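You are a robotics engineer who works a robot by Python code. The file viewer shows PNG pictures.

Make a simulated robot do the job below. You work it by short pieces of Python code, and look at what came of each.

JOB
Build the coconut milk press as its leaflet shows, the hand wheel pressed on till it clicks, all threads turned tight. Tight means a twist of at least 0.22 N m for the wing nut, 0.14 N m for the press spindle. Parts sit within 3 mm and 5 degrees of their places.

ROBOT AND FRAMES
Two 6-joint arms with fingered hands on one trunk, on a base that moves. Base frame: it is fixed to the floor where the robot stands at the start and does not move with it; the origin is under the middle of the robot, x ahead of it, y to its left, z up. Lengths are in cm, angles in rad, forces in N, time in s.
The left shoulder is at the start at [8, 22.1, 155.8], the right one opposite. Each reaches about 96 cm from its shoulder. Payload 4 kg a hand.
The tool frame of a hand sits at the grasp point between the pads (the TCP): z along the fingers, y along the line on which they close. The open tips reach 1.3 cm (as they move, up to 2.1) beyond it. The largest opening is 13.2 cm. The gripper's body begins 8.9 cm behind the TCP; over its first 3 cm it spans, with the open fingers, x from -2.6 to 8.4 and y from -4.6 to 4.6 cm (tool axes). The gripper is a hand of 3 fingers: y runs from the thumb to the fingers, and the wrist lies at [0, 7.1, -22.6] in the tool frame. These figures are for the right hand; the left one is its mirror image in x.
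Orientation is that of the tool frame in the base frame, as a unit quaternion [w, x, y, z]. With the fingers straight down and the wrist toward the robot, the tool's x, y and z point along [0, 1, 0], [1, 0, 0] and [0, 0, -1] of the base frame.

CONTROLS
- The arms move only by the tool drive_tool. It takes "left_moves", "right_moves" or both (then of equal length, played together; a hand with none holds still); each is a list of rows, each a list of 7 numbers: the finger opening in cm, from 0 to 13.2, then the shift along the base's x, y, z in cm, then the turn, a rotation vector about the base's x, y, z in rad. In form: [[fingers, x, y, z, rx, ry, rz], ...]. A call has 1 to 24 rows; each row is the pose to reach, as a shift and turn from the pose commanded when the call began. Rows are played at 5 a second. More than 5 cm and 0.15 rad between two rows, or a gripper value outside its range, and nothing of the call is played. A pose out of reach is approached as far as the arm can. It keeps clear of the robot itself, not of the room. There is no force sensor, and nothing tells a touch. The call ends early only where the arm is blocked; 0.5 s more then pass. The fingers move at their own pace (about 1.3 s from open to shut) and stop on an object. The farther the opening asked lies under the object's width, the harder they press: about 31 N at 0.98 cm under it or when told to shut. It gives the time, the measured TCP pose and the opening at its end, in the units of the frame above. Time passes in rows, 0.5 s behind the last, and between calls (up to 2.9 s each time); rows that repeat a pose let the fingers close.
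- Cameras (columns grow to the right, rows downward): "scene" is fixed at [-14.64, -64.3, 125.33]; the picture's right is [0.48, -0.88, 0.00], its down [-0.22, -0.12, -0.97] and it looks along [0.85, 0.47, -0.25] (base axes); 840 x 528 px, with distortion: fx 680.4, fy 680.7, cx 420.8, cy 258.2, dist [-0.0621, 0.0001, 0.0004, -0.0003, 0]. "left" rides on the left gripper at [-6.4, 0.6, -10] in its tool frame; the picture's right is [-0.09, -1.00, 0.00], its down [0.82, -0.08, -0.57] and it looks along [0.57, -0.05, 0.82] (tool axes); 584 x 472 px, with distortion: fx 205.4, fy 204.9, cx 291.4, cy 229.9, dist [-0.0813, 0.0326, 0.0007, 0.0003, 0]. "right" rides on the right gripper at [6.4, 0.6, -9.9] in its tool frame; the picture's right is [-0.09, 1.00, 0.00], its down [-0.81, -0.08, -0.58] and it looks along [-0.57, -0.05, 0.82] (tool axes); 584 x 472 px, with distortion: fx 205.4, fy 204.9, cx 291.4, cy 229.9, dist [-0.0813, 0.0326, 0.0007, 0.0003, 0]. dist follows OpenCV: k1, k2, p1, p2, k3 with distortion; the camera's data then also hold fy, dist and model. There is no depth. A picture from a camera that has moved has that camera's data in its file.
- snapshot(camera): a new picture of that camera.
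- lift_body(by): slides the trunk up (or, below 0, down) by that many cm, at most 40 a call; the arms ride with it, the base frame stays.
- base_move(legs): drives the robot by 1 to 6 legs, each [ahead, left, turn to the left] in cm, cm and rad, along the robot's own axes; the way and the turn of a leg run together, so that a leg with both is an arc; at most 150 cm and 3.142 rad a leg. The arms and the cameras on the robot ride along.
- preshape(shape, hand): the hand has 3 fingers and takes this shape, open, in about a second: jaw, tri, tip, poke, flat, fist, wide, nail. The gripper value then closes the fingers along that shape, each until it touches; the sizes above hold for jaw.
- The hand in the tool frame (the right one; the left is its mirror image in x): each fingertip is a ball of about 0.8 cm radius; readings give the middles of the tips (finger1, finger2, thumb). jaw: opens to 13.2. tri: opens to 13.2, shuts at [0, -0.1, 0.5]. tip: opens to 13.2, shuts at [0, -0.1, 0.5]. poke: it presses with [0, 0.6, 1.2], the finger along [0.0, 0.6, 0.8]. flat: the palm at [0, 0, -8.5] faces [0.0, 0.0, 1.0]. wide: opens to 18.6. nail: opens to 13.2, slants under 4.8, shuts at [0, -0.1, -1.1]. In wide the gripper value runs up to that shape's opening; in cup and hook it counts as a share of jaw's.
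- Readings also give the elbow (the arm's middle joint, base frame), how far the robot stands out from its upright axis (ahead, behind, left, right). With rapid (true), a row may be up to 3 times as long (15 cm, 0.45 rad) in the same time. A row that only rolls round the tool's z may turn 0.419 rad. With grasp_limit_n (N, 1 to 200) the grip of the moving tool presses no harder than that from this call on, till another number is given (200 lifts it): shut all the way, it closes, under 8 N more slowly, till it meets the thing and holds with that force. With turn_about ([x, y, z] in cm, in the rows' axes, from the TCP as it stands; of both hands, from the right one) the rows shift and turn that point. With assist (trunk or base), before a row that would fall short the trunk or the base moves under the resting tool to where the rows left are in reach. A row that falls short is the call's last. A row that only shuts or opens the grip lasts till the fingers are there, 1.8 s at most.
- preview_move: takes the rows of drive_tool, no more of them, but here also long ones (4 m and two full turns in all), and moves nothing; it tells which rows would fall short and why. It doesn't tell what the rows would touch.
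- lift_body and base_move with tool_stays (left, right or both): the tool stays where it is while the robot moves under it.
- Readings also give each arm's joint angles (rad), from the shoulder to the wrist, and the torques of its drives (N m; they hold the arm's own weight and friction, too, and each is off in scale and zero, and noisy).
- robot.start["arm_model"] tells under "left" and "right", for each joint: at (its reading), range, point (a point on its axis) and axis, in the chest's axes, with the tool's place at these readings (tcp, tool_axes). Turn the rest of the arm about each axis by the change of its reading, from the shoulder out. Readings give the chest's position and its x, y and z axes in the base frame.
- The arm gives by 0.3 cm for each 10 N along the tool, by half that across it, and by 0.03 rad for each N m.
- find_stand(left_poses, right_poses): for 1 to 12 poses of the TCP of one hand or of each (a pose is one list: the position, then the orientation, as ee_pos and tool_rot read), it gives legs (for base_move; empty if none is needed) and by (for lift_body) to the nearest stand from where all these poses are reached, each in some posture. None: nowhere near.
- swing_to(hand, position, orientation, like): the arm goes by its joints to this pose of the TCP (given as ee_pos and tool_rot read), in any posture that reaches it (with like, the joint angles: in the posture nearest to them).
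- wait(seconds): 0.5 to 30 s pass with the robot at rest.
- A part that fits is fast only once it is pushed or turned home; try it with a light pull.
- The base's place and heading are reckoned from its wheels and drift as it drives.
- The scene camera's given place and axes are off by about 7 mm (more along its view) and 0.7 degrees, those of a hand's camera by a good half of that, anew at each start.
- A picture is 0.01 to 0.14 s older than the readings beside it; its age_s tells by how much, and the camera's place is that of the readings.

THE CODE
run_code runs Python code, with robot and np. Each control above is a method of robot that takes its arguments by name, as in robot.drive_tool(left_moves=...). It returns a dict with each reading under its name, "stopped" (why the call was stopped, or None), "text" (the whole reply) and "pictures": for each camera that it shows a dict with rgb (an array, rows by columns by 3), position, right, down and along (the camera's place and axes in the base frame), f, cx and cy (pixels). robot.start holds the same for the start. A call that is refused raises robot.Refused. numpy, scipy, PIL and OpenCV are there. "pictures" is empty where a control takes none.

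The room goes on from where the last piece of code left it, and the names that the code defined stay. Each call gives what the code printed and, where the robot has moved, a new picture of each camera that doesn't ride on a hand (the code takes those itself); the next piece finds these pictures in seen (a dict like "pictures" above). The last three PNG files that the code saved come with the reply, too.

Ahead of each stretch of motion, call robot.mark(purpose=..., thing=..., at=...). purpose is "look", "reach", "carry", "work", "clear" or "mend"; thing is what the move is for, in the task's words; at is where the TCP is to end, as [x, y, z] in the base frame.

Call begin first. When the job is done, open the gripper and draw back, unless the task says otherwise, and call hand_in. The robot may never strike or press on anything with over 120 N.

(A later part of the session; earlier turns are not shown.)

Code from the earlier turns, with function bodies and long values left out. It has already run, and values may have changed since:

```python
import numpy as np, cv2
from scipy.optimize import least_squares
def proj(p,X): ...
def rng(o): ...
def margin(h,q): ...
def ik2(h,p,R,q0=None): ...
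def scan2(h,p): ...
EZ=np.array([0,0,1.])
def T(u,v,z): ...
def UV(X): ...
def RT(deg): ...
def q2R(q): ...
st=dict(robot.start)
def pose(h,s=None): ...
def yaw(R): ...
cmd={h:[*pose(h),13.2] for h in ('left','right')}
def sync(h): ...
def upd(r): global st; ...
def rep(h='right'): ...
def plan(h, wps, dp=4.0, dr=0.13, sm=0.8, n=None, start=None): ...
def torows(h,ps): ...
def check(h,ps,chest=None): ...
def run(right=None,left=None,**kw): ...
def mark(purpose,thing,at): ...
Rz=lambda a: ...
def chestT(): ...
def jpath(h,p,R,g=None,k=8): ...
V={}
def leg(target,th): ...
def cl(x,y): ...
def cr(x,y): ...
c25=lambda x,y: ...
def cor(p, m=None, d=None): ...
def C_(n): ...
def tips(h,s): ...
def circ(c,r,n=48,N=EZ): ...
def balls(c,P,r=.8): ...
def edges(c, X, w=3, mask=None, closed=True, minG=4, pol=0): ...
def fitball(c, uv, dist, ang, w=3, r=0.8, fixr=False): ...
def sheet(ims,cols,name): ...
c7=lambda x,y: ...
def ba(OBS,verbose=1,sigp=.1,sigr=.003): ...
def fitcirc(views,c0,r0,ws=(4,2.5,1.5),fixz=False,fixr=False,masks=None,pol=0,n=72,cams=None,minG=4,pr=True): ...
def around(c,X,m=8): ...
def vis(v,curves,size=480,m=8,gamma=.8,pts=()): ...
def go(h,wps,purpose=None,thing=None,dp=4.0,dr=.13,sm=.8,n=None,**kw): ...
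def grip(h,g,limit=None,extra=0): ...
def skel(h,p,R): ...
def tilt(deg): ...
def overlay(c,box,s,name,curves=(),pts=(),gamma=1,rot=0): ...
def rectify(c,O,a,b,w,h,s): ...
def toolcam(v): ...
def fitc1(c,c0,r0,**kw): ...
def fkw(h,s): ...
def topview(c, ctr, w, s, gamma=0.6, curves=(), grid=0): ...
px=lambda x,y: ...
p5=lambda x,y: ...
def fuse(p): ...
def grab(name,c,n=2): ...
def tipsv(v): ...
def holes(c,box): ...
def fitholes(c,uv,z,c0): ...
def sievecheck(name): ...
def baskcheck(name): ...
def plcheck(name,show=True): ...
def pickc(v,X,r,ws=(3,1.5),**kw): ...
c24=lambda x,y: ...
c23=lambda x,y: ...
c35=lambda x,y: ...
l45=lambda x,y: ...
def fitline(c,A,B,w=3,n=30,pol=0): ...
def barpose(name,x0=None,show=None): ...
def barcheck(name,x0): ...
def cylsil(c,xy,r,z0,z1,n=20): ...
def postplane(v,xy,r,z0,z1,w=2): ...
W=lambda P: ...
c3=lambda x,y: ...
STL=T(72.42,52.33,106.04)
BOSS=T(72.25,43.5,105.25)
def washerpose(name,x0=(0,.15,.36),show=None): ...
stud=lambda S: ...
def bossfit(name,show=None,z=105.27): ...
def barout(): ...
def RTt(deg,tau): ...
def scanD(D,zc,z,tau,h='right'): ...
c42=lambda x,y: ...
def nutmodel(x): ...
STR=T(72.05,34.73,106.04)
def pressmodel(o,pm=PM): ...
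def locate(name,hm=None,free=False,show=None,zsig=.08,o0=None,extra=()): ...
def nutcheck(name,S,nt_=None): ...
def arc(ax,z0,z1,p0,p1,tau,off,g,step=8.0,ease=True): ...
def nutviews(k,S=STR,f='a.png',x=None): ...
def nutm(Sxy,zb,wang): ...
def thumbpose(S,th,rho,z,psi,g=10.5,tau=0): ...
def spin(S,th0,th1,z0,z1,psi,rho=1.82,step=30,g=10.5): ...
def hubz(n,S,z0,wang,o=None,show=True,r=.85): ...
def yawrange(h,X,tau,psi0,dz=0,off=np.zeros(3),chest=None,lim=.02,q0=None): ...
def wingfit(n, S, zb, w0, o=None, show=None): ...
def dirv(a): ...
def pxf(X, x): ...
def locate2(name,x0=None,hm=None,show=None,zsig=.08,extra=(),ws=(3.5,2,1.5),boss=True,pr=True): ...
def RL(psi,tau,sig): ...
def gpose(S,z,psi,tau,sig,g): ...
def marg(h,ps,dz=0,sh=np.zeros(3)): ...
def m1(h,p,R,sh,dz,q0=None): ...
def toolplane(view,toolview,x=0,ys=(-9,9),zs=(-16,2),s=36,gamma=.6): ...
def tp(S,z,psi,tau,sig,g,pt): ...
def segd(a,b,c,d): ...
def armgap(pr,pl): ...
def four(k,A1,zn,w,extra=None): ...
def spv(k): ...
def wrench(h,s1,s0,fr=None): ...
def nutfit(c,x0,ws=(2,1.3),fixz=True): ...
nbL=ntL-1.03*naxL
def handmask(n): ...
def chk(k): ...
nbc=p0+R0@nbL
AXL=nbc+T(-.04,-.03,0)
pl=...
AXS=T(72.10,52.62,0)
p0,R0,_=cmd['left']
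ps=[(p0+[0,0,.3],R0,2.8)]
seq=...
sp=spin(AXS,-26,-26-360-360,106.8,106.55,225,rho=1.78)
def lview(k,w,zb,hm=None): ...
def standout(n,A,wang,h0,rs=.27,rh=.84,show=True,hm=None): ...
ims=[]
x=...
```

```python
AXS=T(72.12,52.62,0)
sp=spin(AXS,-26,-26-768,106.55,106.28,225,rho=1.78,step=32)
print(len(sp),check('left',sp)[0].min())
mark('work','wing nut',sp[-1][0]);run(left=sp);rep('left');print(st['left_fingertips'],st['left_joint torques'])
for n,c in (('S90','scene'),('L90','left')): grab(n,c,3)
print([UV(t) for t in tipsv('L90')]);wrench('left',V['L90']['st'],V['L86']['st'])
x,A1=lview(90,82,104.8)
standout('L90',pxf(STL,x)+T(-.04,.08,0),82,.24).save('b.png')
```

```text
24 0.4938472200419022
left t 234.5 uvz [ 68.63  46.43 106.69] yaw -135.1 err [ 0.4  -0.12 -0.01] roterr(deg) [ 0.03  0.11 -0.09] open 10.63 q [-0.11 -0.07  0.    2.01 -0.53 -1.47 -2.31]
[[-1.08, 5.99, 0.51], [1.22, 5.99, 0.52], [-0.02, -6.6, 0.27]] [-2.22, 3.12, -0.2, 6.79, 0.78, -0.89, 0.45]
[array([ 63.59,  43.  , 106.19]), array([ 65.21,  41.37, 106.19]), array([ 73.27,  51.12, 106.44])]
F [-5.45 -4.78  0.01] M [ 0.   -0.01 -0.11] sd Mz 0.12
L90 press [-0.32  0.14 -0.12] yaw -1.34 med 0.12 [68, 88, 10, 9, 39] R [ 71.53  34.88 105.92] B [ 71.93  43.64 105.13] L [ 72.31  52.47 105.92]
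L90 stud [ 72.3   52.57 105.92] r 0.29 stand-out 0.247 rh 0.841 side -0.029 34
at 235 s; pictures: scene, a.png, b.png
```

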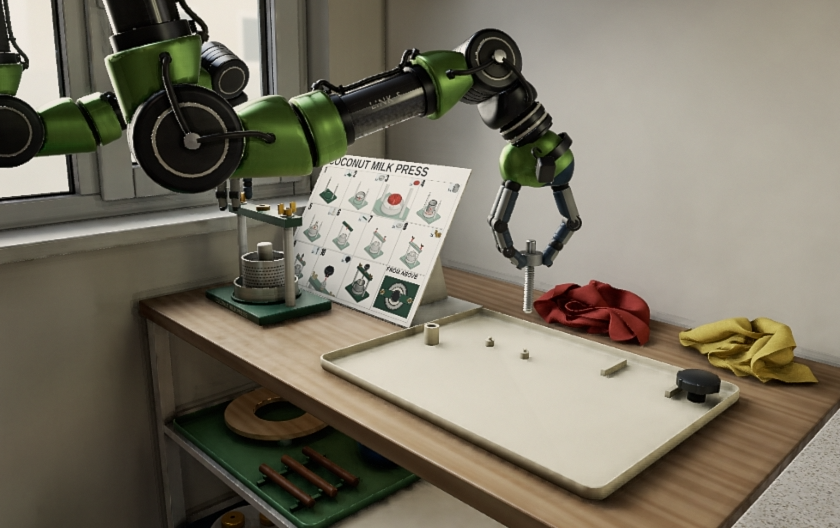

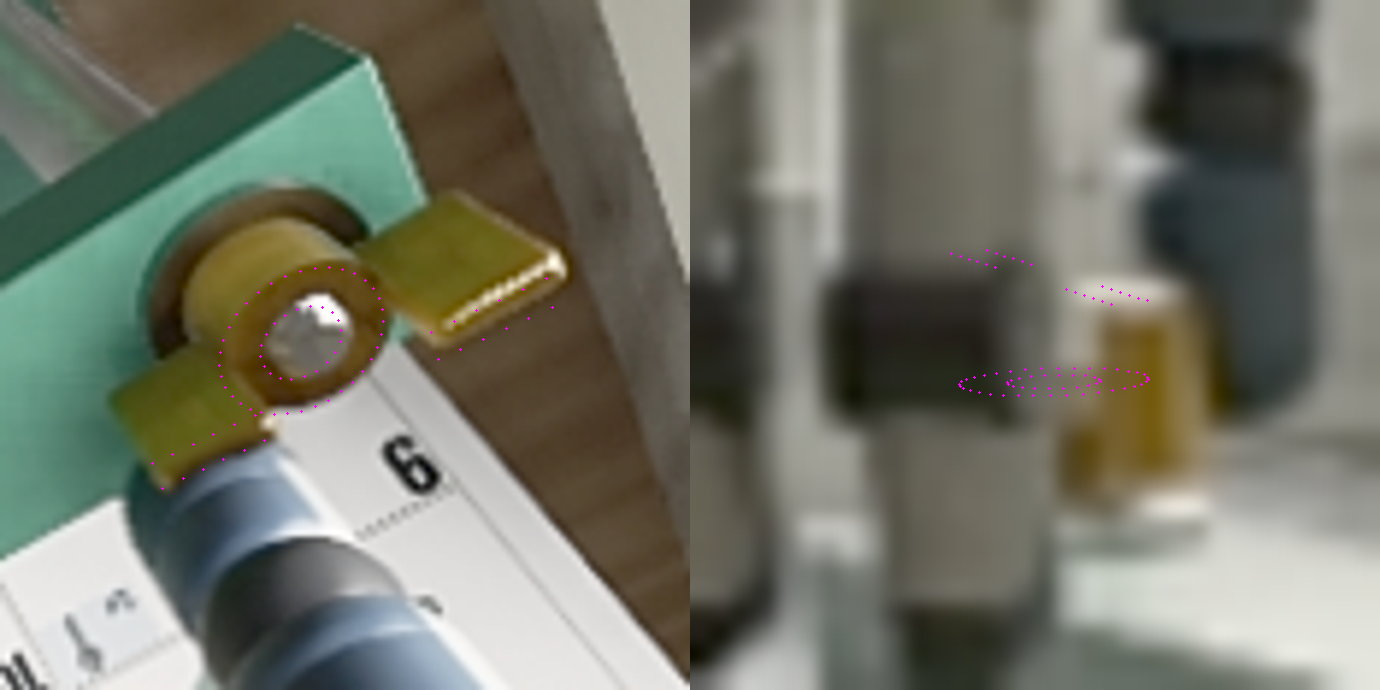

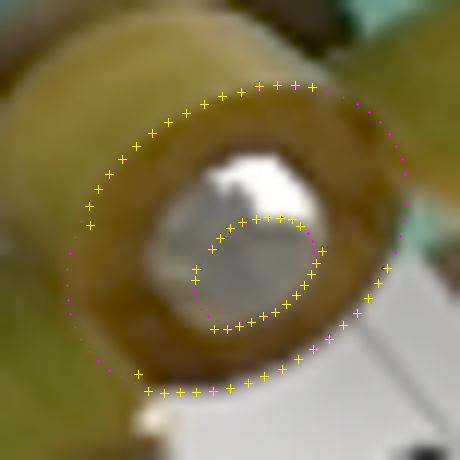

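```python
PT14=(.6,0,.45)
AL2=T(72.08,52.66,0)
for sig in (0,5,8): print(sig,marg('left',[tp(AL2,z,p_,0,sig,0,PT14) for z,p_ in ((108,260),(108,275),(107.6,282),(106.1,287),(106.1,270),(106.1,240),(106.1,215))]))
p0,R0,_=cmd['left']
H=tp(AL2,106.15,286,0,6,4.2,PT14)
w=[(p0+.45*dirv(10)+[0,0,.7],R0,10.5,1.0),(p0+T(1.0,1.2,1.9),RL(233,0,1),9.0),tp(AL2,108.1,268,0,5,4.8,PT14),tp(AL2,107.4,281,0,6,4.4,PT14),H]
pl=plan('left',w,dp=2.2,dr=.14,sm=.5);print(check('left',pl)[0])
for p,R,g in pl:
    o=np.r_[AL2[:2],0];f=lambda t:(lambda d:'rho %.1f ang %3.0f z %.1f'%(np.hypot(*d[:2]),np.degrees(np.arctan2(d[1],d[0]))%360,d[2]))(UV(p+R@np.array(t)-o))
    print('%.1f'%g,'thumb',f([0,-(g/2+.9),.42]),'| f-',f([-1.2,g/2+.8,.5]),'| f+',f([1.2,g/2+.8,.5]))
```

```text
0 [0.25 0.09 0.03 0.01 0.18 0.49 0.36]
5 [0.31 0.15 0.08 0.06 0.24 0.56 0.35]
8 [0.35 0.18 0.11 0.09 0.28 0.6  0.35]
[0.52 0.47 0.42 0.37 0.33 0.28 0.22 0.16 0.1  0.08]
10.5 thumb rho 1.8 ang 294 z 106.7 | f- rho 12.9 ang 227 z 106.6 | f+ rho 13.2 ang 238 z 106.6
9.7 thumb rho 1.2 ang 301 z 107.6 | f- rho 11.7 ang 229 z 107.5 | f+ rho 12.0 ang 241 z 107.5
8.5 thumb rho 0.2 ang 356 z 108.1 | f- rho 10.2 ang 231 z 108.0 | f+ rho 10.2 ang 245 z 108.1
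7.6 thumb rho 1.0 ang  95 z 108.2 | f- rho 8.6 ang 233 z 108.0 | f+ rho 8.5 ang 249 z 108.1
6.7 thumb rho 1.9 ang 100 z 108.1 | f- rho 7.1 ang 235 z 108.0 | f+ rho 6.8 ang 255 z 108.1
5.8 thumb rho 2.6 ang 100 z 108.1 | f- rho 5.5 ang 237 z 107.9 | f+ rho 5.0 ang 263 z 108.1
4.9 thumb rho 3.1 ang 100 z 108.0 | f- rho 4.0 ang 239 z 107.8 | f+ rho 3.6 ang 275 z 108.0
4.6 thumb rho 3.2 ang 105 z 107.7 | f- rho 3.6 ang 245 z 107.5 | f+ rho 3.2 ang 286 z 107.7
4.3 thumb rho 3.1 ang 113 z 106.9 | f- rho 3.5 ang 251 z 106.7 | f+ rho 3.0 ang 294 z 107.0
4.2 thumb rho 3.1 ang 117 z 106.1 | f- rho 3.4 ang 254 z 105.9 | f+ rho 3.0 ang 298 z 106.2
at 235 s; pictures: none, as the robot has not moved
```

```python
w=[(p0+.45*dirv(10)+[0,0,1.0],R0,10.5,1.0),(p0+T(.7,.5,2.1),RL(231,0,1),10.0,1.4),tp(AL2,108.2,268,0,5,4.8,PT14),tp(AL2,107.4,281,0,6,4.4,PT14),H]
pl=plan('left',w,dp=2.2,dr=.14,sm=.5);print(check('left',pl)[0])
mark('reach','wing nut',pl[-1][0]);run(left=pl);rep('left');print(st['left_fingertips'],st['left_joint torques'])
for n,c in (('S91','scene'),('L91','left')): grab(n,c,3)
x,A1=lview(91,88,104.8)
p,R=V['L91']['tool'];standout('L91',pxf(STL,x)+T(-.04,.08,0),88,.24).save('b.png')
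print([UV(t) for t in tipsv('L91')],R.T@(np.r_[A1[:2],106.1+x[2]]-p))
```

```text
[0.52 0.48 0.42 0.38 0.33 0.28 0.23 0.16 0.1  0.08]
left t 237.9 uvz [ 71.72  52.37 106.5 ] yaw -73.9 err [ 0.26 -0.12 -0.03] roterr(deg) [0.16 0.21 0.06] open 4.09 q [-0.01  0.13  0.    1.77 -0.75 -1.93 -1.5 ]
[[-1.23, 2.78, 0.48], [1.24, 2.88, 0.5], [0.03, -2.88, 0.37]] [-0.48, 7.6, -0.12, 6.83, -0.49, -0.22, 0.53]
L91 press [-0.35  0.2  -0.05] yaw -1.36 med 0.10 [35, 68, 0, 13, 40] R [ 71.49  34.94 105.99] B [ 71.9  43.7 105.2] L [ 72.28  52.53 105.99]
L91 stud [ 72.25  52.64 105.99] r 0.30 stand-out 0.231 rh 0.840 side -0.027 33
[array([ 71.35,  49.34, 105.89]), array([ 73.75,  49.93, 106.12]), array([ 70.99,  55.13, 106.15])] [ 0.51 -0.06  0.51]
at 238 s; pictures: scene, a.png, b.png
```

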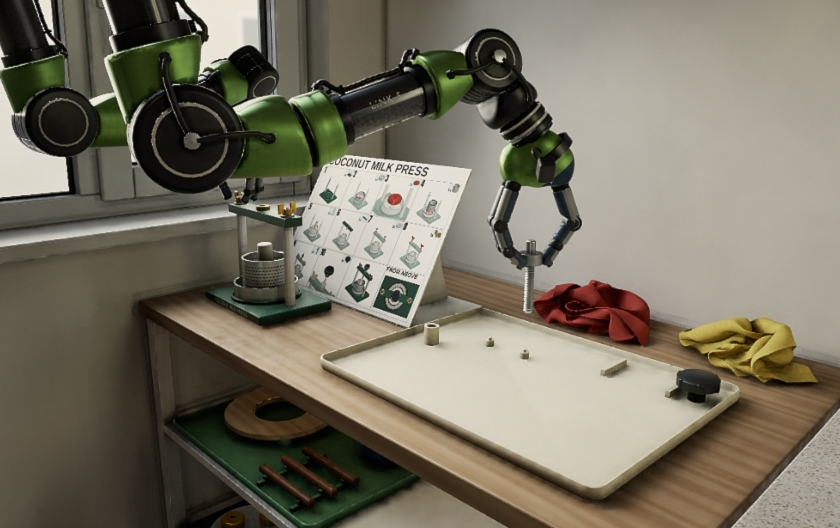

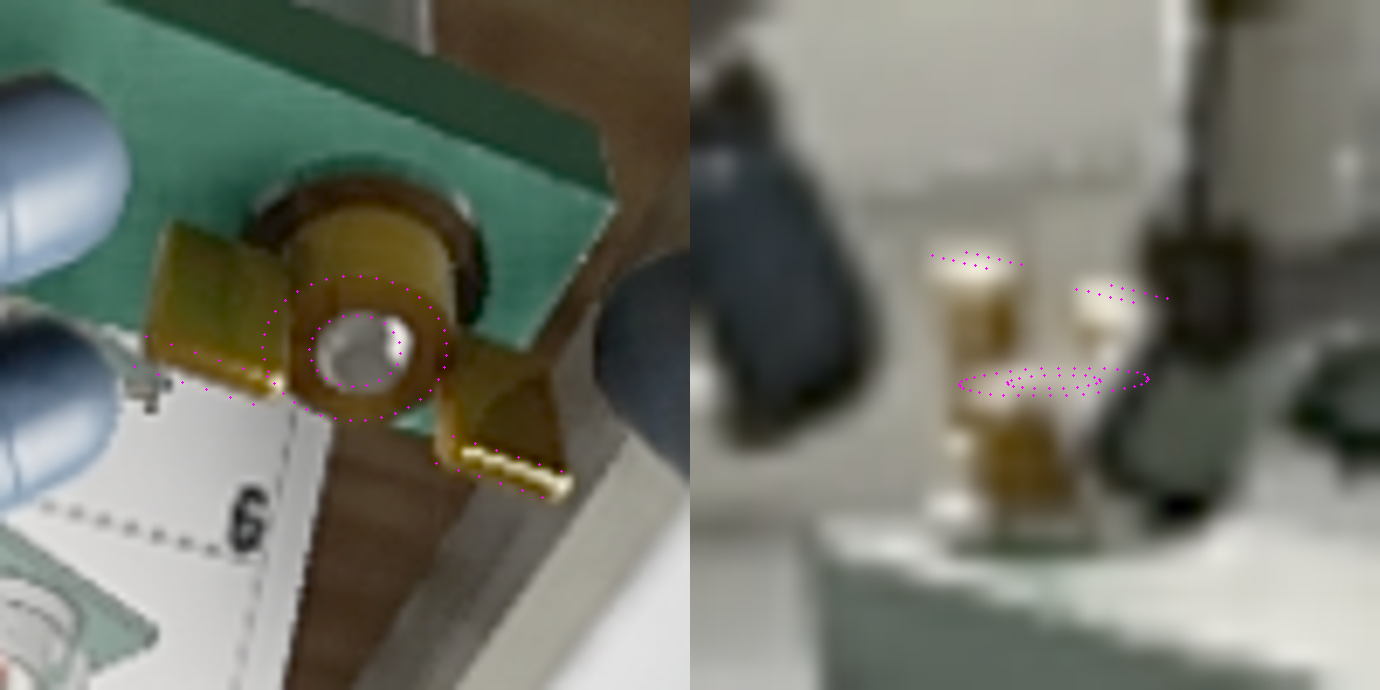

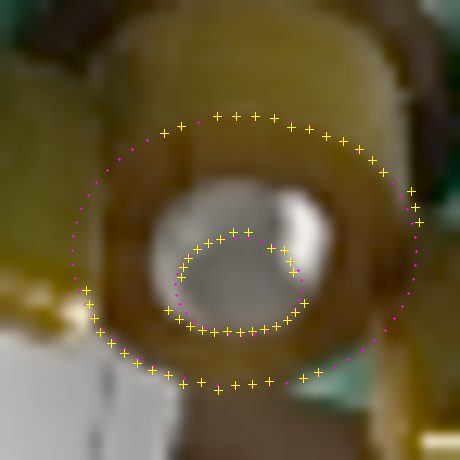

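```python
AL2=T(71.99,52.72,0)
pl=[tp(AL2,106.15,286,0,6,g,PT14) for g in (2.8,1.6,1.5)]+[tp(AL2,106.15,p_,0,s_,1.5,PT14) for p_,s_ in ((282,5.5),(275,4.5),(268,3.5),(261,2.5),(256,2))]
print(check('left',pl)[0])
mark('work','wing nut',pl[-1][0]);run(left=pl);rep('left');print(st['left_fingertips'],st['left_joint torques'])
for n,c in (('S92','scene'),('L92','left')): grab(n,c,3)
x,A1=lview(92,65,104.8);wrench('left',V['L92']['st'],V['L91']['st'])
```

```text
[0.08 0.08 0.08 0.12 0.18 0.25 0.31 0.36]
left t 240.7 uvz [ 71.66  52.54 106.5 ] yaw -103.6 err [ 0.27 -0.33 -0.08] roterr(deg) [0.08 0.09 0.43] open 1.05 q [ 0.02  0.07  0.    1.85 -0.67 -1.66 -1.96]
[[-1.31, 1.36, 0.53], [1.16, 1.38, 0.45], [-0.02, -1.39, 0.44]] [0.44, 6.11, -0.22, 5.72, -0.85, -0.16, 0.2]
L92 press [-0.38  0.12 -0.1 ] yaw -1.41 med 0.21 [32, 57, 8, 4, 9] R [ 71.45  34.86 105.94] B [ 71.87  43.62 105.15] L [ 72.25  52.45 105.94]
F [-0.49  2.82 -2.9 ] M [ 0.   -0.   -0.28] sd Mz 0.11
at 241 s; pictures: scene, a.png
```

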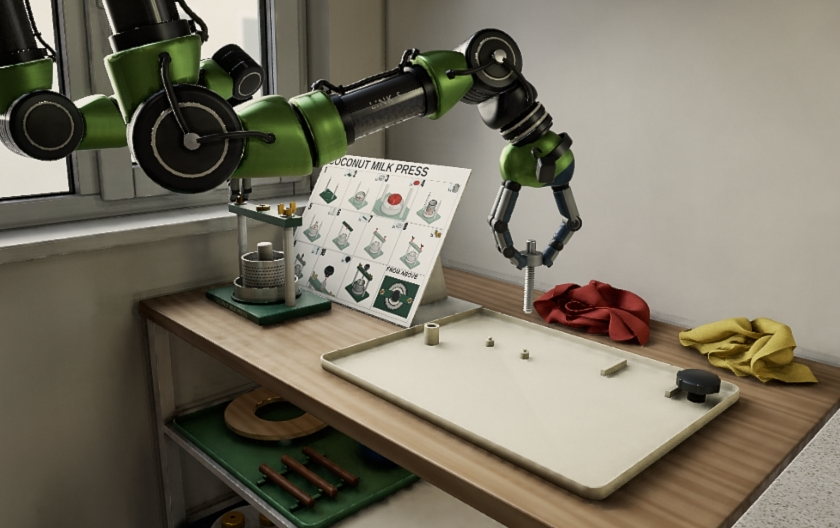

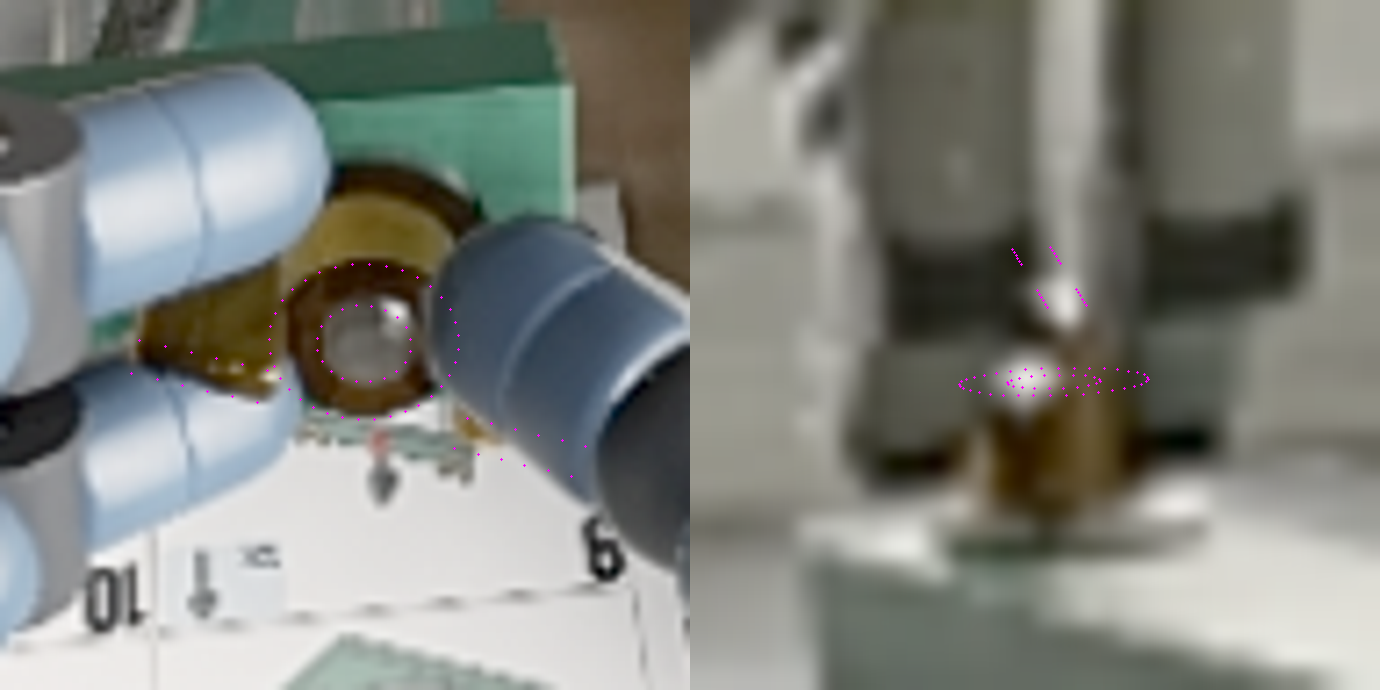

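```python
AL2=T(72.02,52.66,0)
pl=[tp(AL2,106.15,p_,0,s_,1.5,PT14) for p_,s_ in ((251,1.5),(244,1),(238,.5),(234,0))]
mark('work','wing nut',pl[-1][0]);run(left=pl);rep('left');print(st['left_fingertips'],st['left_joint torques'])
for n,c in (('S93','scene'),('L93','left')): grab(n,c,3)
x,A1=lview(93,45,104.8);wrench('left',V['L93']['st'],V['L91']['st']);wrench('left',V['L93']['st'],V['L92']['st']);wrench('left',V['L93']['st'],V['L86']['st'])
```

```text
left t 242.0 uvz [ 71.61  52.81 106.52] yaw -125.1 err [ 0.08 -0.2  -0.08] roterr(deg) [ 0.21 -0.15  0.92] open 1.44 q [ 0.04  0.03  0.    1.9  -0.54 -1.47 -2.29]
[[-1.27, 1.4, 0.51], [1.18, 1.31, 0.56], [-0.02, -1.43, 0.31]] [0.94, 5.3, -0.16, 6.82, -0.88, -0.01, -0.07]
L93 press [-0.31 -0.43 -0.22] yaw -1.36 med 0.12 [5, 19, 3, 2, 0] R [ 71.54  34.31 105.82] B [ 71.94  43.07 105.03] L [ 72.32  51.89 105.82]
F [-0.45  3.32 -2.13] M [-0.01 -0.02 -0.53] sd Mz 0.12
F [-0.5   0.57  1.12] M [-0.01 -0.01 -0.28] sd Mz 0.12
F [-2.19  2.83 -0.14] M [-0.   -0.   -0.43] sd Mz 0.12
at 242 s; pictures: scene, a.png
```

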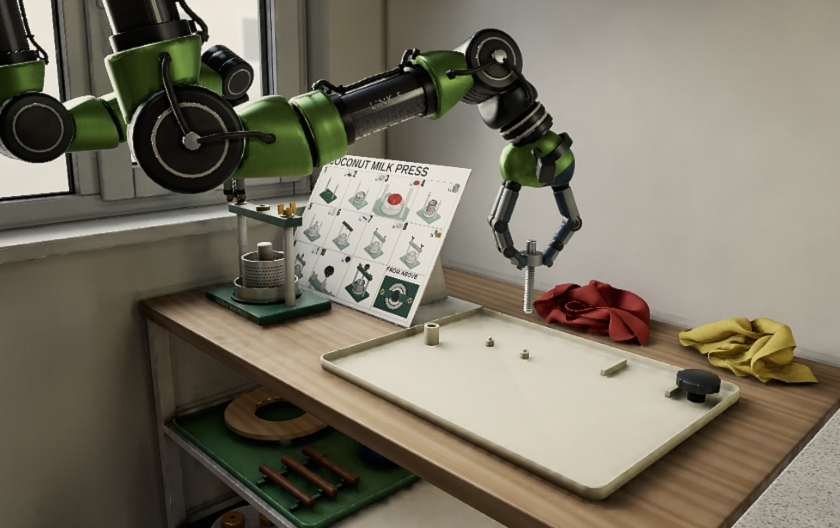

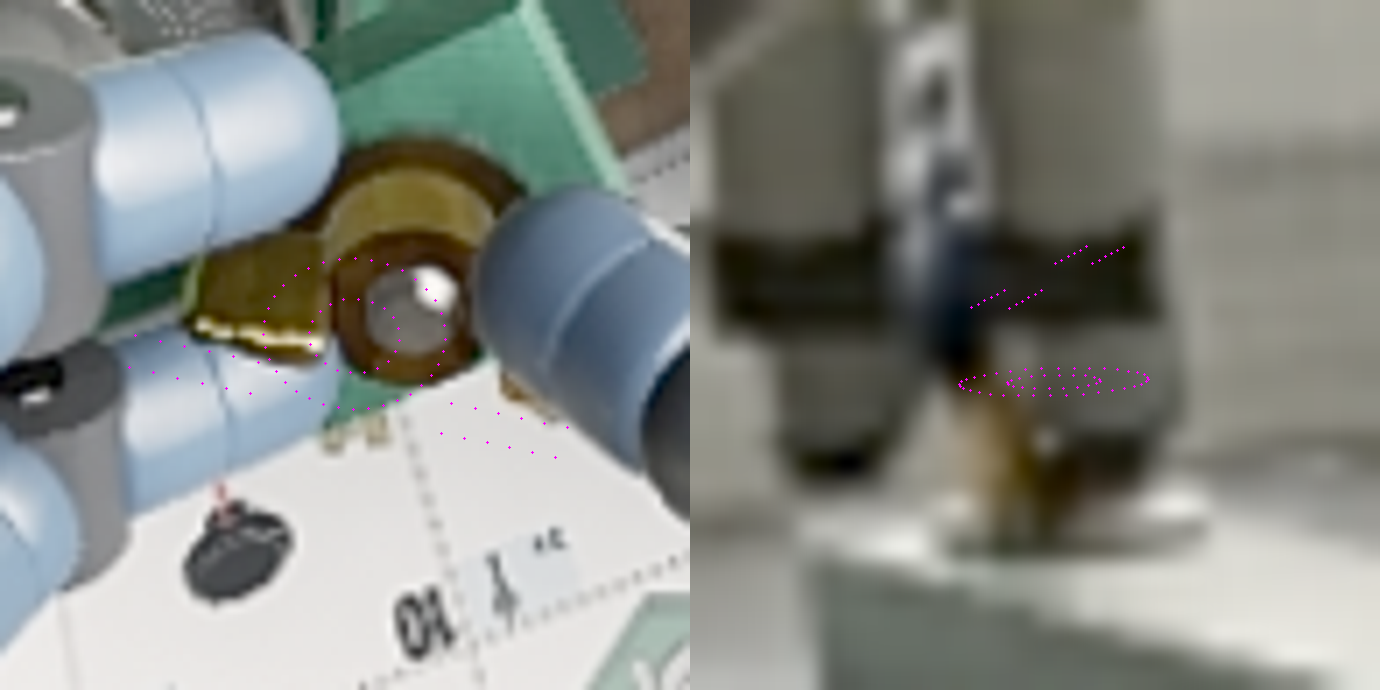

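```python
pl=[tp(AL2,106.15,p_,0,0,1.5,PT14) for p_ in (231,230)]
mark('work','wing nut',pl[-1][0]);run(left=pl);rep('left');s94=dict(st);print(st['left_fingertips'],st['left_joint torques'])
pl=[tp(AL2,106.15,231,0,0,4.4,PT14)]*2+[tp(AL2,106.5,231,0,0,4.4,PT14)]
mark('clear','wing nut',pl[-1][0]);run(left=pl);rep('left');print(st['left_fingertips'],st['left_joint torques'])
for n,c in (('S95','scene'),('L95','left'),('R95','right')): grab(n,c,3)
wrench('left',s94,V['L95']['st']);wrench('left',V['L93']['st'],V['L95']['st'])
x,A1=lview(95,43,104.8)
standout('L95',pxf(STL,x)+T(-.04,.08,0),43,.26).save('b.png')
```

```text
left t 242.8 uvz [ 71.65  52.85 106.51] yaw -129.1 err [ 0.09 -0.2  -0.09] roterr(deg) [ 0.07 -0.25  0.87] open 1.47 q [ 0.05  0.02  0.    1.91 -0.51 -1.43 -2.36]
[[-1.27, 1.4, 0.51], [1.18, 1.31, 0.56], [-0.02, -1.43, 0.31]] [-0.08, 5.52, -0.21, 6.61, -0.52, 0.23, 0.02]
left t 243.9 uvz [ 71.72  52.92 106.99] yaw -128.8 err [ 0.16 -0.12  0.04] roterr(deg) [0.13 0.09 0.18] open 4.5 q [ 0.05  0.03  0.    1.91 -0.51 -1.44 -2.36]
[[-1.22, 2.99, 0.46], [1.21, 3.1, 0.51], [0.05, -3.21, 0.41]] [-0.9, 6.65, -0.21, 6.97, -0.5, 0.04, 0.55]
F [-0.14  1.75 -1.86] M [-0.02 -0.01 -0.56] sd Mz 0.12
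F [-1.46  3.06 -1.03] M [-0.02 -0.   -0.47] sd Mz 0.12
L95 press [-0.21  0.12 -0.18] yaw -1.36 med 0.13 [31, 16, 0, 13, 0] R [ 71.64  34.85 105.86] B [ 72.04  43.62 105.07] L [ 72.42  52.44 105.86]
L95 stud [ 72.4   52.5  105.86] r 0.31 stand-out 0.261 rh 0.866 side -0.042 33
at 244 s; pictures: scene, a.png, b.png
```

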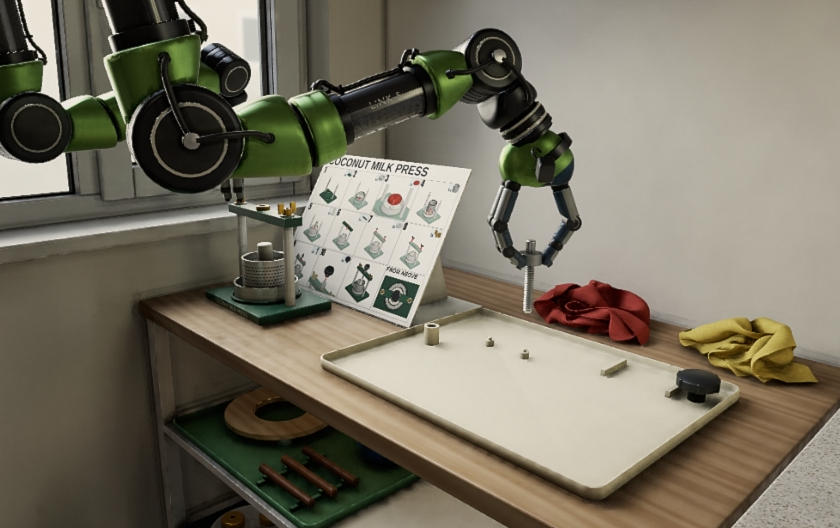

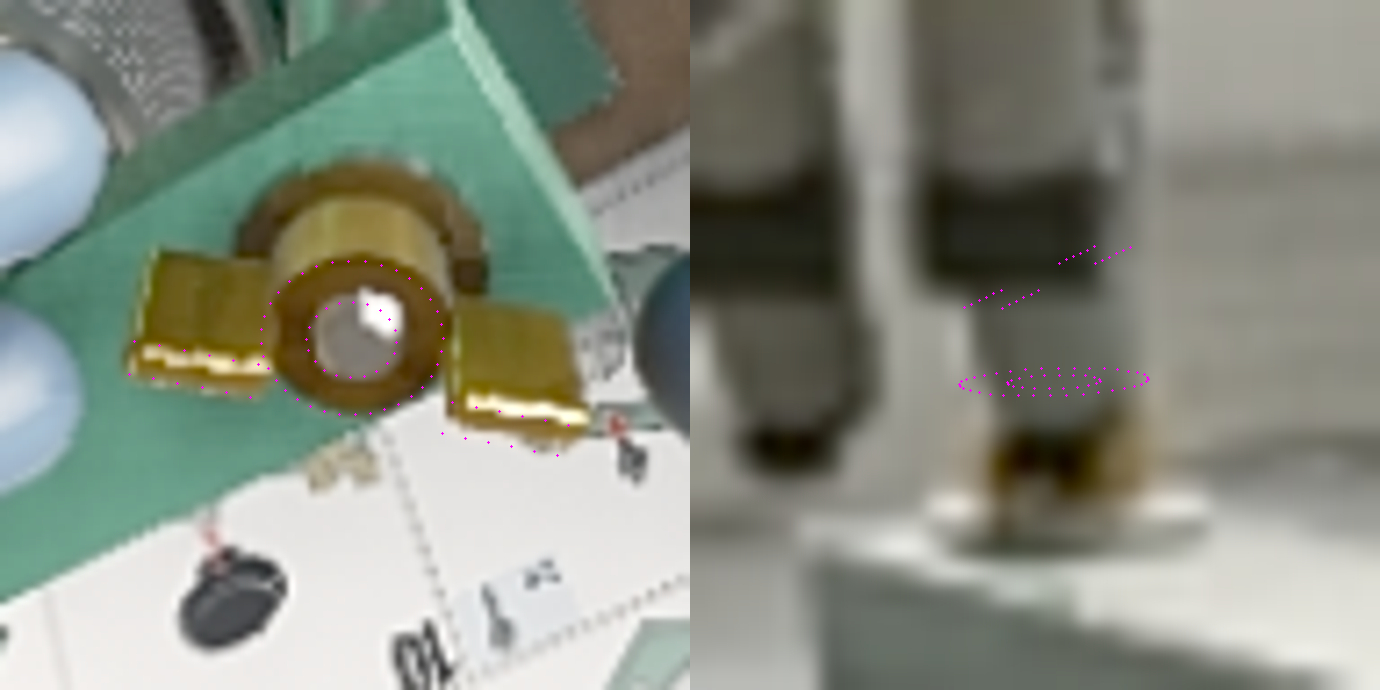

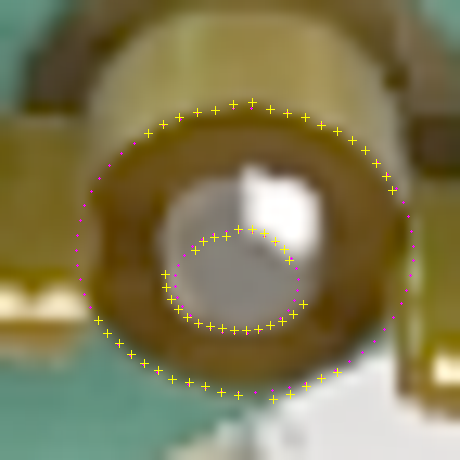

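```python
def intool(view,tv):
    c=C_(view);p,R=V[tv]['tool'];q=dict(c);q['position']=R.T@(c['position']-p)
    for k in('right','down','along'):q[k]=R.T@c[k]
    return q
def circ3(C,ax,r,n=40):
    a=np.cross(ax,[0,1,0]);a/=np.linalg.norm(a);b=np.cross(ax,a);t=np.arange(n)/n*2*np.pi;return C+r*(np.outer(np.cos(t),a)+np.outer(np.sin(t),b))
def sil(c,P0,ax,s0,s1,r,n=24):
    d=c['position']-P0;d-=ax*(d@ax);D=np.linalg.norm(d);d/=D;e=np.cross(ax,d);ca=r/D;sa=np.sqrt(1-ca*ca)
    return [P0+np.outer(np.linspace(s0,s1,n),ax)+r*(ca*d+s*sa*e) for s in (1,-1)]
def spm(c,x,d):
    # x: head-top centre (3), tilt (2); d: dims
    ax=np.array([x[3],x[4],1.]);ax/=np.linalg.norm(ax);P=x[:3]
    return [(circ3(P,ax,d['rh']),True),(circ3(P-d['ls']*ax,ax,d['rs'],24),True),(circ3(P+d['hh']*ax,ax,d['rh']),True),(circ3(P+d['L']*ax,ax,d['r']*.9,24),True)]+[(X,False) for X in sil(c,P,ax,d['hh']+.3,d['L']-.2,d['r'])+sil(c,P,ax,-d['ls']+.1,-.1,d['rs'],8)]
SD=dict(rh=1.4,ls=1.6,rs=.56,hh=1.25,L=7.7,r=.58)
x=np.array([0,.2,-.3,0,0]);ims=[]
for v,tv in (('R95','R95'),('S95','R95'),('S80','R80'),('S79','R79')):
    c=intool(v,tv);M=[X for X,_ in spm(c,x,SD)];b=around(c,M,5);ims.append(overlay(c,b,690/max(b[2]-b[0],b[3]-b[1]),None,M,gamma=.7))
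sheet(ims,2,'a.png')
```

```text
at 244 s; pictures: a.png
```

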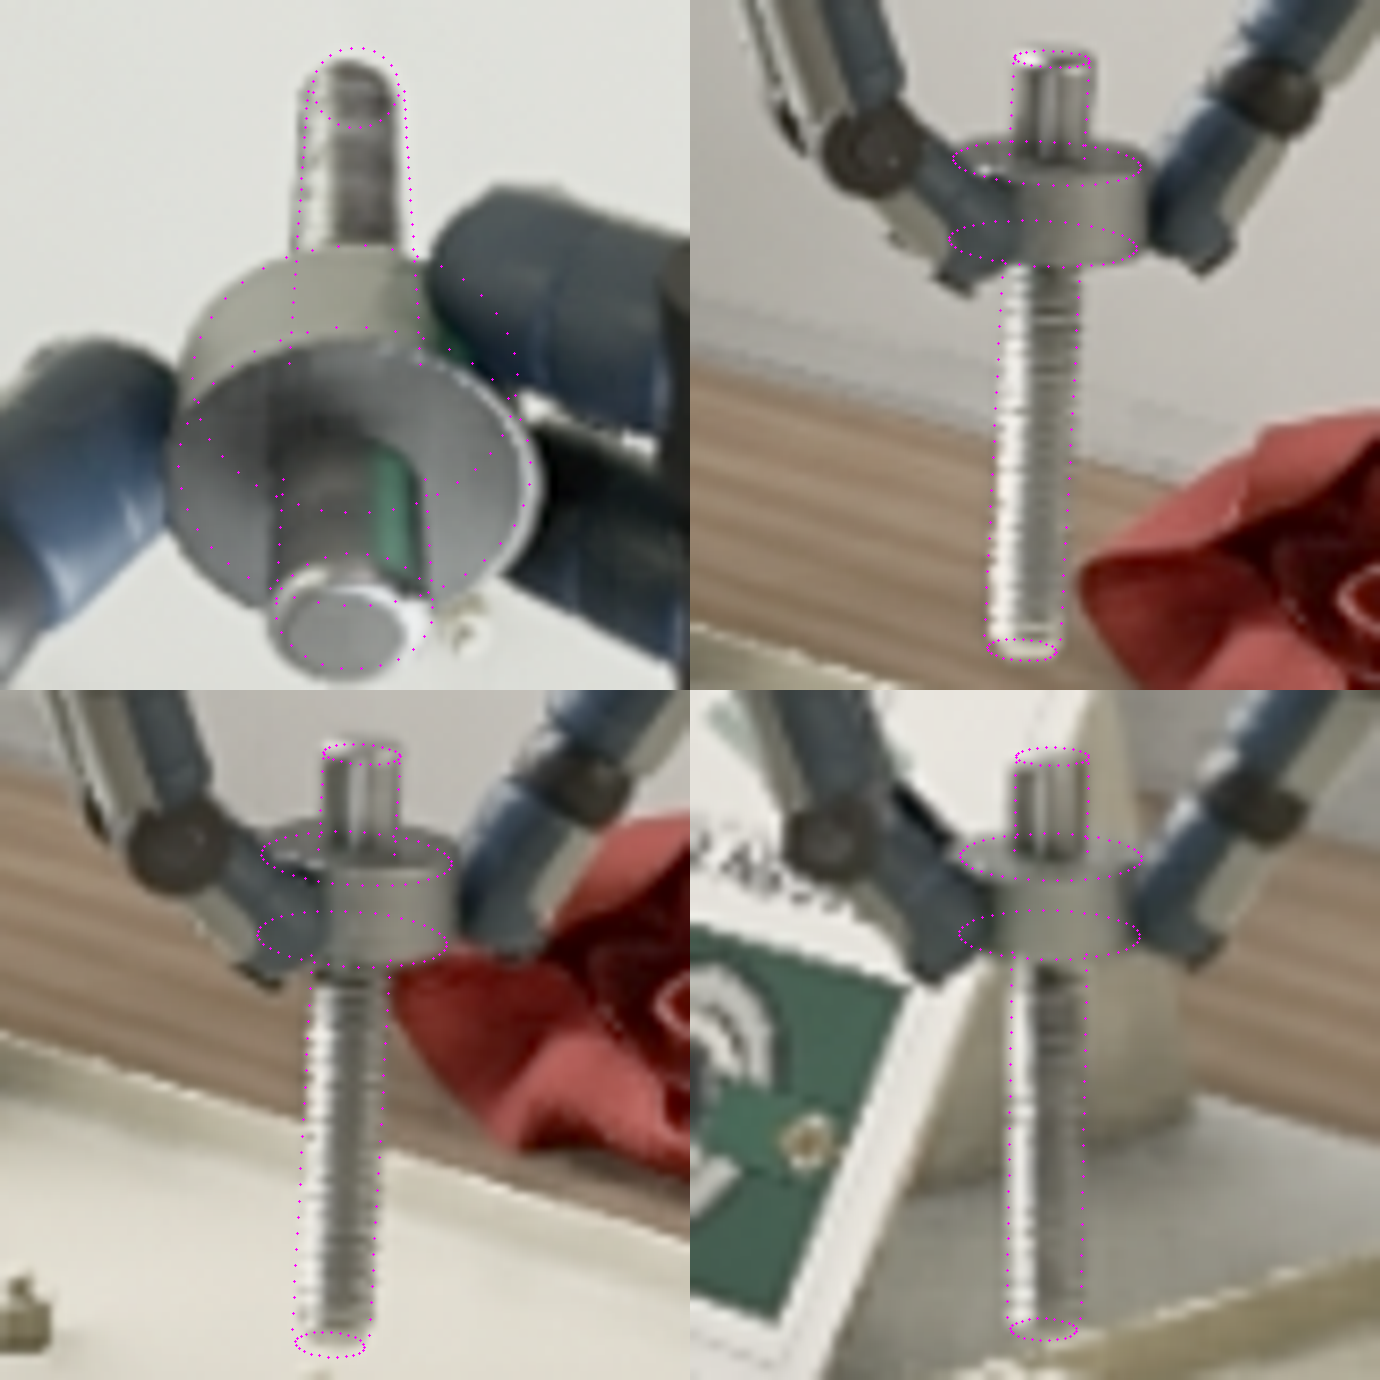

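```python
PX=np.r_[T(-.36,.05,0),np.radians(-1.38)];BS=pxf(BOSS,PX);print(UV(BS))
tipS=np.array([-.08,.18,7.3])
pL,RL0,_=cmd['left'];pR,RR0,_=cmd['right']
LP=(T(51.6,48,108),tilt(27)@RT(-88),13.2)
pl=plan('left',[(pL+[0,0,2.6],RL0,4.6,2.0),(T(65,52,110.5),tilt(8)@RT(243),7),LP],dp=3.2,dr=.12,sm=.8)
H=tp(BS,107.0,208,0,0,0,tipS)
pr=plan('right',[(T(73,0,112),RT(150),0),(T(71,22,116.3),RT(175),0),(T(71,36,116.2),RT(198),0),H],dp=4.3,dr=.13,sm=.9)
n=len(pr);print(n,len(pl));pl=pl+[pl[-1]]*(n-len(pl));print(check('right',pr)[0],check('left',pl)[0])
gaps=[armgap(a,b)[0] for a,b in zip(pr,pl)];print(np.array(gaps))
assert min(gaps)>17 and check('right',pr)[0].min()>.03 and check('left',pl)[0].min()>.03
mark('carry','press spindle',H[0]);run(right=pr,left=pl);rep();rep('left');print(st['right_fingertips'],st['right_joint torques'])
for n,c in (('S96','scene'),('L96','left'),('R96','right')): grab(n,c,3)
SD=dict(rh=1.47,ls=1.55,rs=.6,hh=1.3,L=7.6,r=.59)
def spviews(k,x,extra=(),views='RSL'):
    ims=[];p,R=V['R%d'%k]['tool']
    for v in views:
        c=intool(v+str(k),'R%d'%k);M=[X for X,_ in spm(c,x,SD)]+[(X-p)@R for X in extra];b=around(c,M,5);ims.append(overlay(c,b,690/max(b[2]-b[0],b[3]-b[1]),None,M,gamma=.7))
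    sheet(ims,2,'a.png')
spviews(96,np.array([-.05,.2,-.3,0,0]),[circ(BS,1.31,40),circ(BS,.65,24)])
```

```text
[ 71.89  43.55 105.25]
17 11
[0.26 0.27 0.3  0.33 0.35 0.36 0.36 0.37 0.37 0.36 0.34 0.31 0.28 0.24 0.2  0.18 0.16] [0.55 0.52 0.49 0.43 0.35 0.28 0.24 0.2  0.17 0.16 0.16 0.16 0.16 0.16 0.16 0.16 0.16]
[46.7  46.07 45.33 44.62 42.9  39.48 36.37 33.55 31.04 28.83 26.78 24.7  22.76 21.   19.5  18.54 18.07]
right t 248.6 uvz [ 71.96  43.6  114.42] yaw -152.2 err [-0.13  0.04  0.12] roterr(deg) [ 0.13  0.32 -0.18] open 2.1 q [-0.82  0.48  0.    1.5  -0.21 -1.32 -2.83]
left t 248.6 uvz [ 51.55  47.85 108.05] yaw -88.2 err [-0.05 -0.15  0.05] roterr(deg) [0.05 0.   0.05] open 13.18 q [-0.37 -0.69  0.    2.41 -0.81 -1.6  -1.07]
[[1.22, 1.69, 0.47], [-1.22, 1.79, 0.49], [0.01, -1.91, 0.39]] [1.15, 18.85, 0.38, 9.46, -0.24, 0.26, -0.17]
at 249 s; pictures: scene, a.png
```

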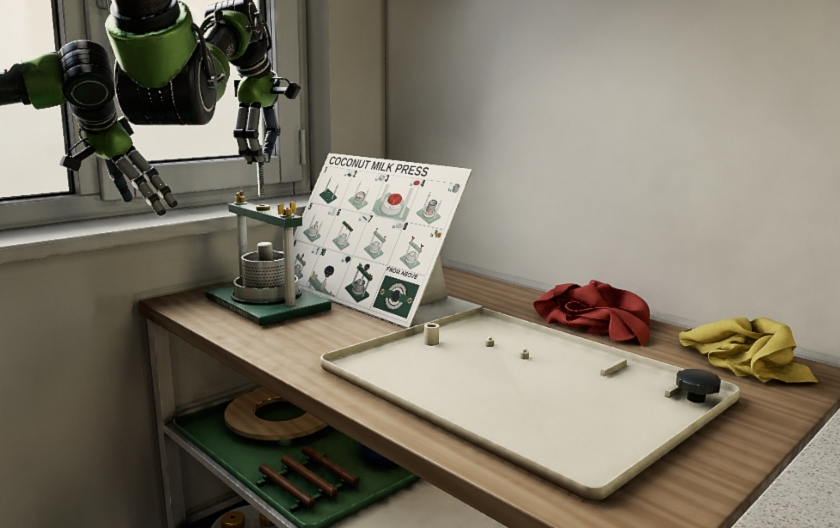

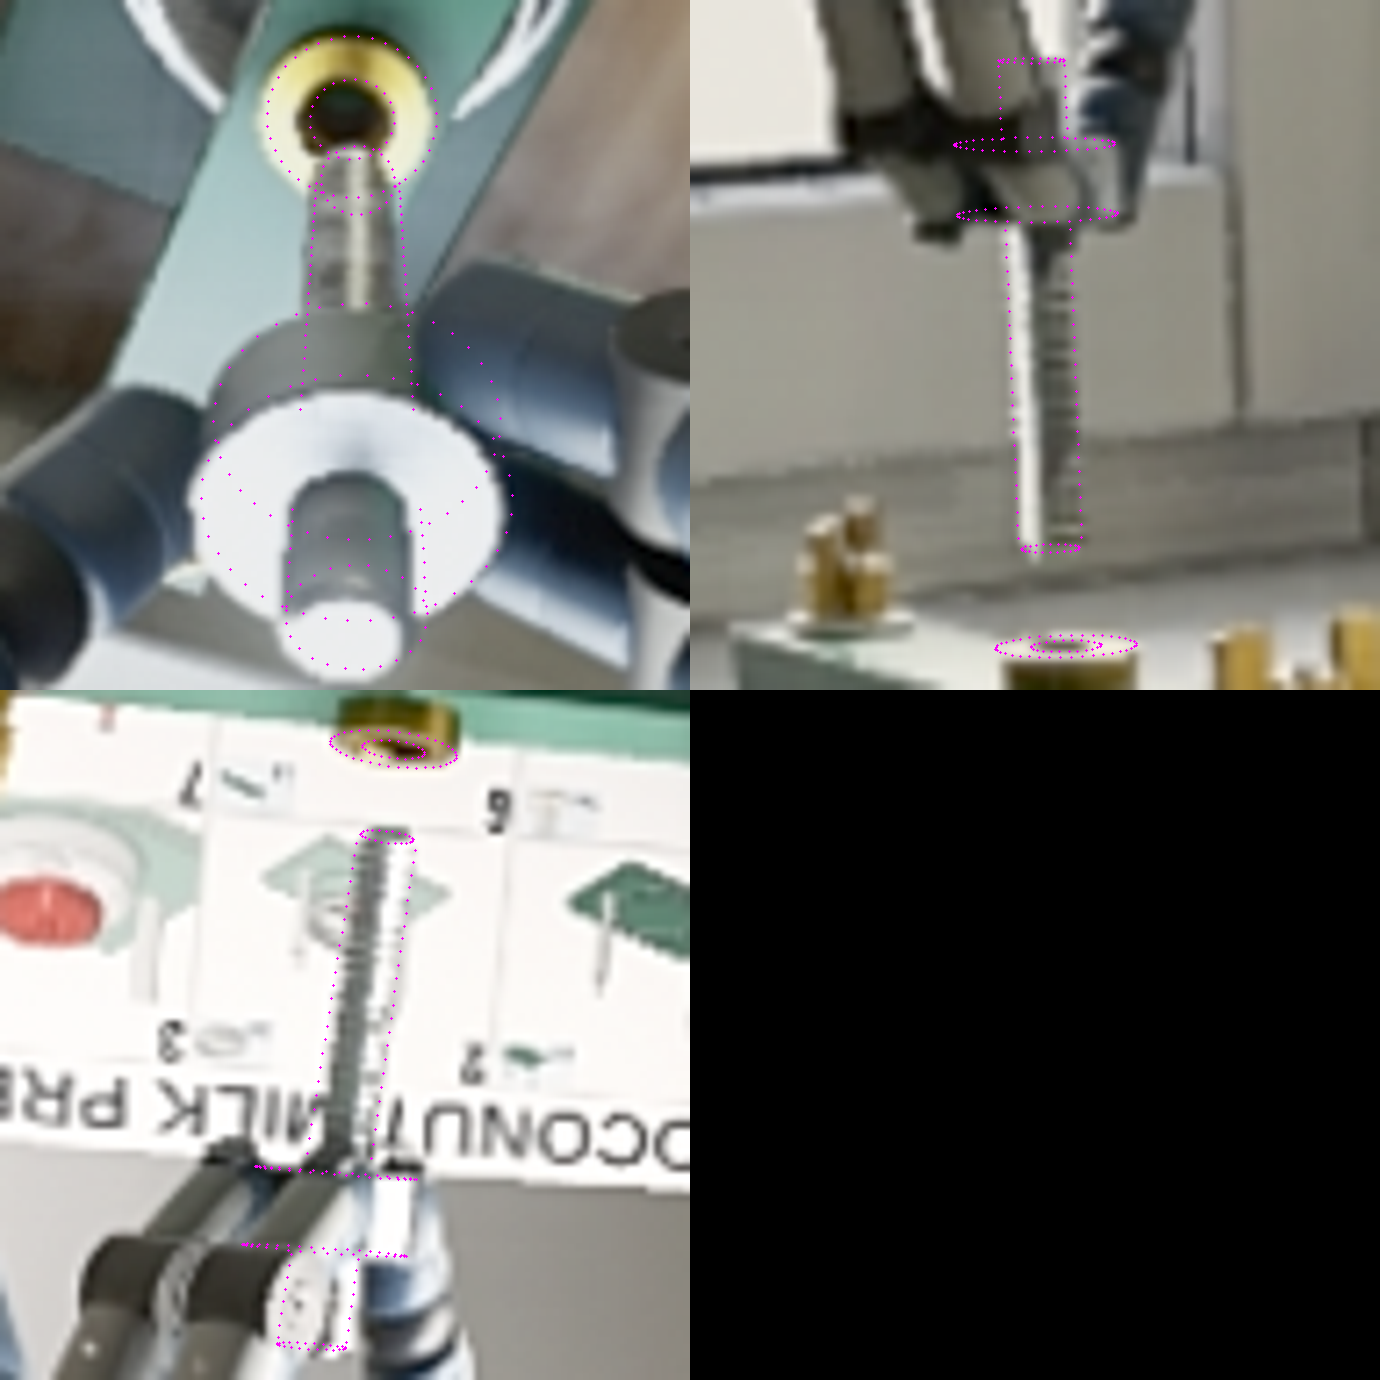

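```python
def spfit(k,x0,B0,views='RSL',tipvis=True,show=True):
    p,R=V['R%d'%k]['tool'];cams={v:intool(v+str(k),'R%d'%k) for v in views};hm=handmask('R%d'%k)
    y=np.r_[x0,UV(B0),SD['r'],SD['rh'],SD['L'],1.31,np.zeros(4)];y0=y.copy()
    def model(v,y):
        d=dict(SD,r=y[8],rh=y[9],L=y[10]);c=cams[v];ax=np.array([y[3],y[4],1.]);ax/=np.linalg.norm(ax);P=y[:3];B=T(*y[5:8]);o=[]
        depth=(((B-p)@R)-P)@ax
        s1=min(d['L']-.3,depth-.35)
        o+=[(X,False) for X in sil(c,P,ax,{'R':3.6,'S':1.9,'L':2.0}[v],s1,d['r'],30)] if s1>{'R':4,'S':2.3,'L':2.4}[v] else []
        if v=='R':
            o+=[(circ3(P,ax,d['rh'],60),True),((circ(B,y[11],50)-p)@R,True)]
        else:
            Bt=(B-p)@R;az=R.T@-EZ
            o+=[(X,False) for X in sil(c,Bt,az,.25,.65,y[11],5)]
            if tipvis:
                C=circ3(P+d['L']*ax,ax,d['r']*.8,24);e=c['position']-P;e-=ax*(e@ax);e/=np.linalg.norm(e);kk=(C-C.mean(0))@e/(d['r']*.8);i=np.argmax(kk);o+=[(C[np.arange(i-2,i+3)%24],False)]
        return o
    off=lambda v,y:{'R':np.zeros(2),'S':y[12:14],'L':y[14:16]}[v]
    for w in (2,1.3,1.1):
        dat={}
        for v in views:
            c=dict(cams[v]);c['cx']=c['cx']+off(v,y)[0];c['cy']=c['cy']+off(v,y)[1];dat[v]=[]
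            for j,(X,cl) in enumerate(model(v,y)):
                mk=None
                if v=='R' and cl:
                    uv=proj(c,X);cen=uv.mean(0);mk=~((abs(uv[:,0]-cen[0])<(14 if len(X)==60 else 9))&(uv[:,1]>cen[1]))
                dat[v].append(edges(c,X,w,mk,closed=cl,minG=2))
        def res(y):
            o=[]
            for v in views:
                for (X,_),(E,N,I) in zip(model(v,y),dat[v]):
                    if len(I): o.append(np.sum((proj(cams[v],X[I])+off(v,y)-E)*N,1)*(1.5 if len(X)==5 else 1))
            return np.concatenate(o+[(y-y0)*np.r_[1,1,1,3,3,1,1,6,10,10,2,20,.15,.15,.15,.15]])
        s=least_squares(res,y,loss='cauchy',f_scale=.35);y=s.x
    ax=np.array([y[3],y[4],1.]);ax/=np.linalg.norm(ax);tip=p+R@(y[:3]+y[10]*ax);B=T(*y[5:8]);aw=R@ax
    print('head',y[:3],'tilt deg',np.degrees(y[3:5]),'dims',y[8:12],'offs',y[12:],'med %.2f'%np.median(abs(s.fun)))
    print('boss',UV(B),'tip',UV(tip),'boss-tip',UV(B-tip),'axis world (deg)',np.degrees(UV(aw)[:2]))
    if show:
        ims=[]
        for v in views:
            c=dict(cams[v]);c['cx']=c['cx']+off(v,y)[0];c['cy']=c['cy']+off(v,y)[1];M=[X for X,_ in model(v,y)];b=around(c,M,5);ims.append(overlay(c,b,690/max(b[2]-b[0],b[3]-b[1]),None,M,np.vstack([d[0] for d in dat[v] if len(d[2])]),gamma=.7))
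        sheet(ims,2,'a.png')
    return y
y=spfit(96,np.array([-.1,.15,-.3,0,0]),BS)
```

```text
head [-0.2   0.08 -0.33] tilt deg [1.53 0.2 ] dims [0.58 1.48 7.62 1.3 ] offs [-0.04  2.2   0.56 -1.02] med 0.13
boss [ 72.01  43.51 105.59] tip [ 71.84  43.7  107.13] boss-tip [ 0.17 -0.19 -1.54] axis world (deg) [ 0.28 -1.28]
at 249 s; pictures: a.png
```

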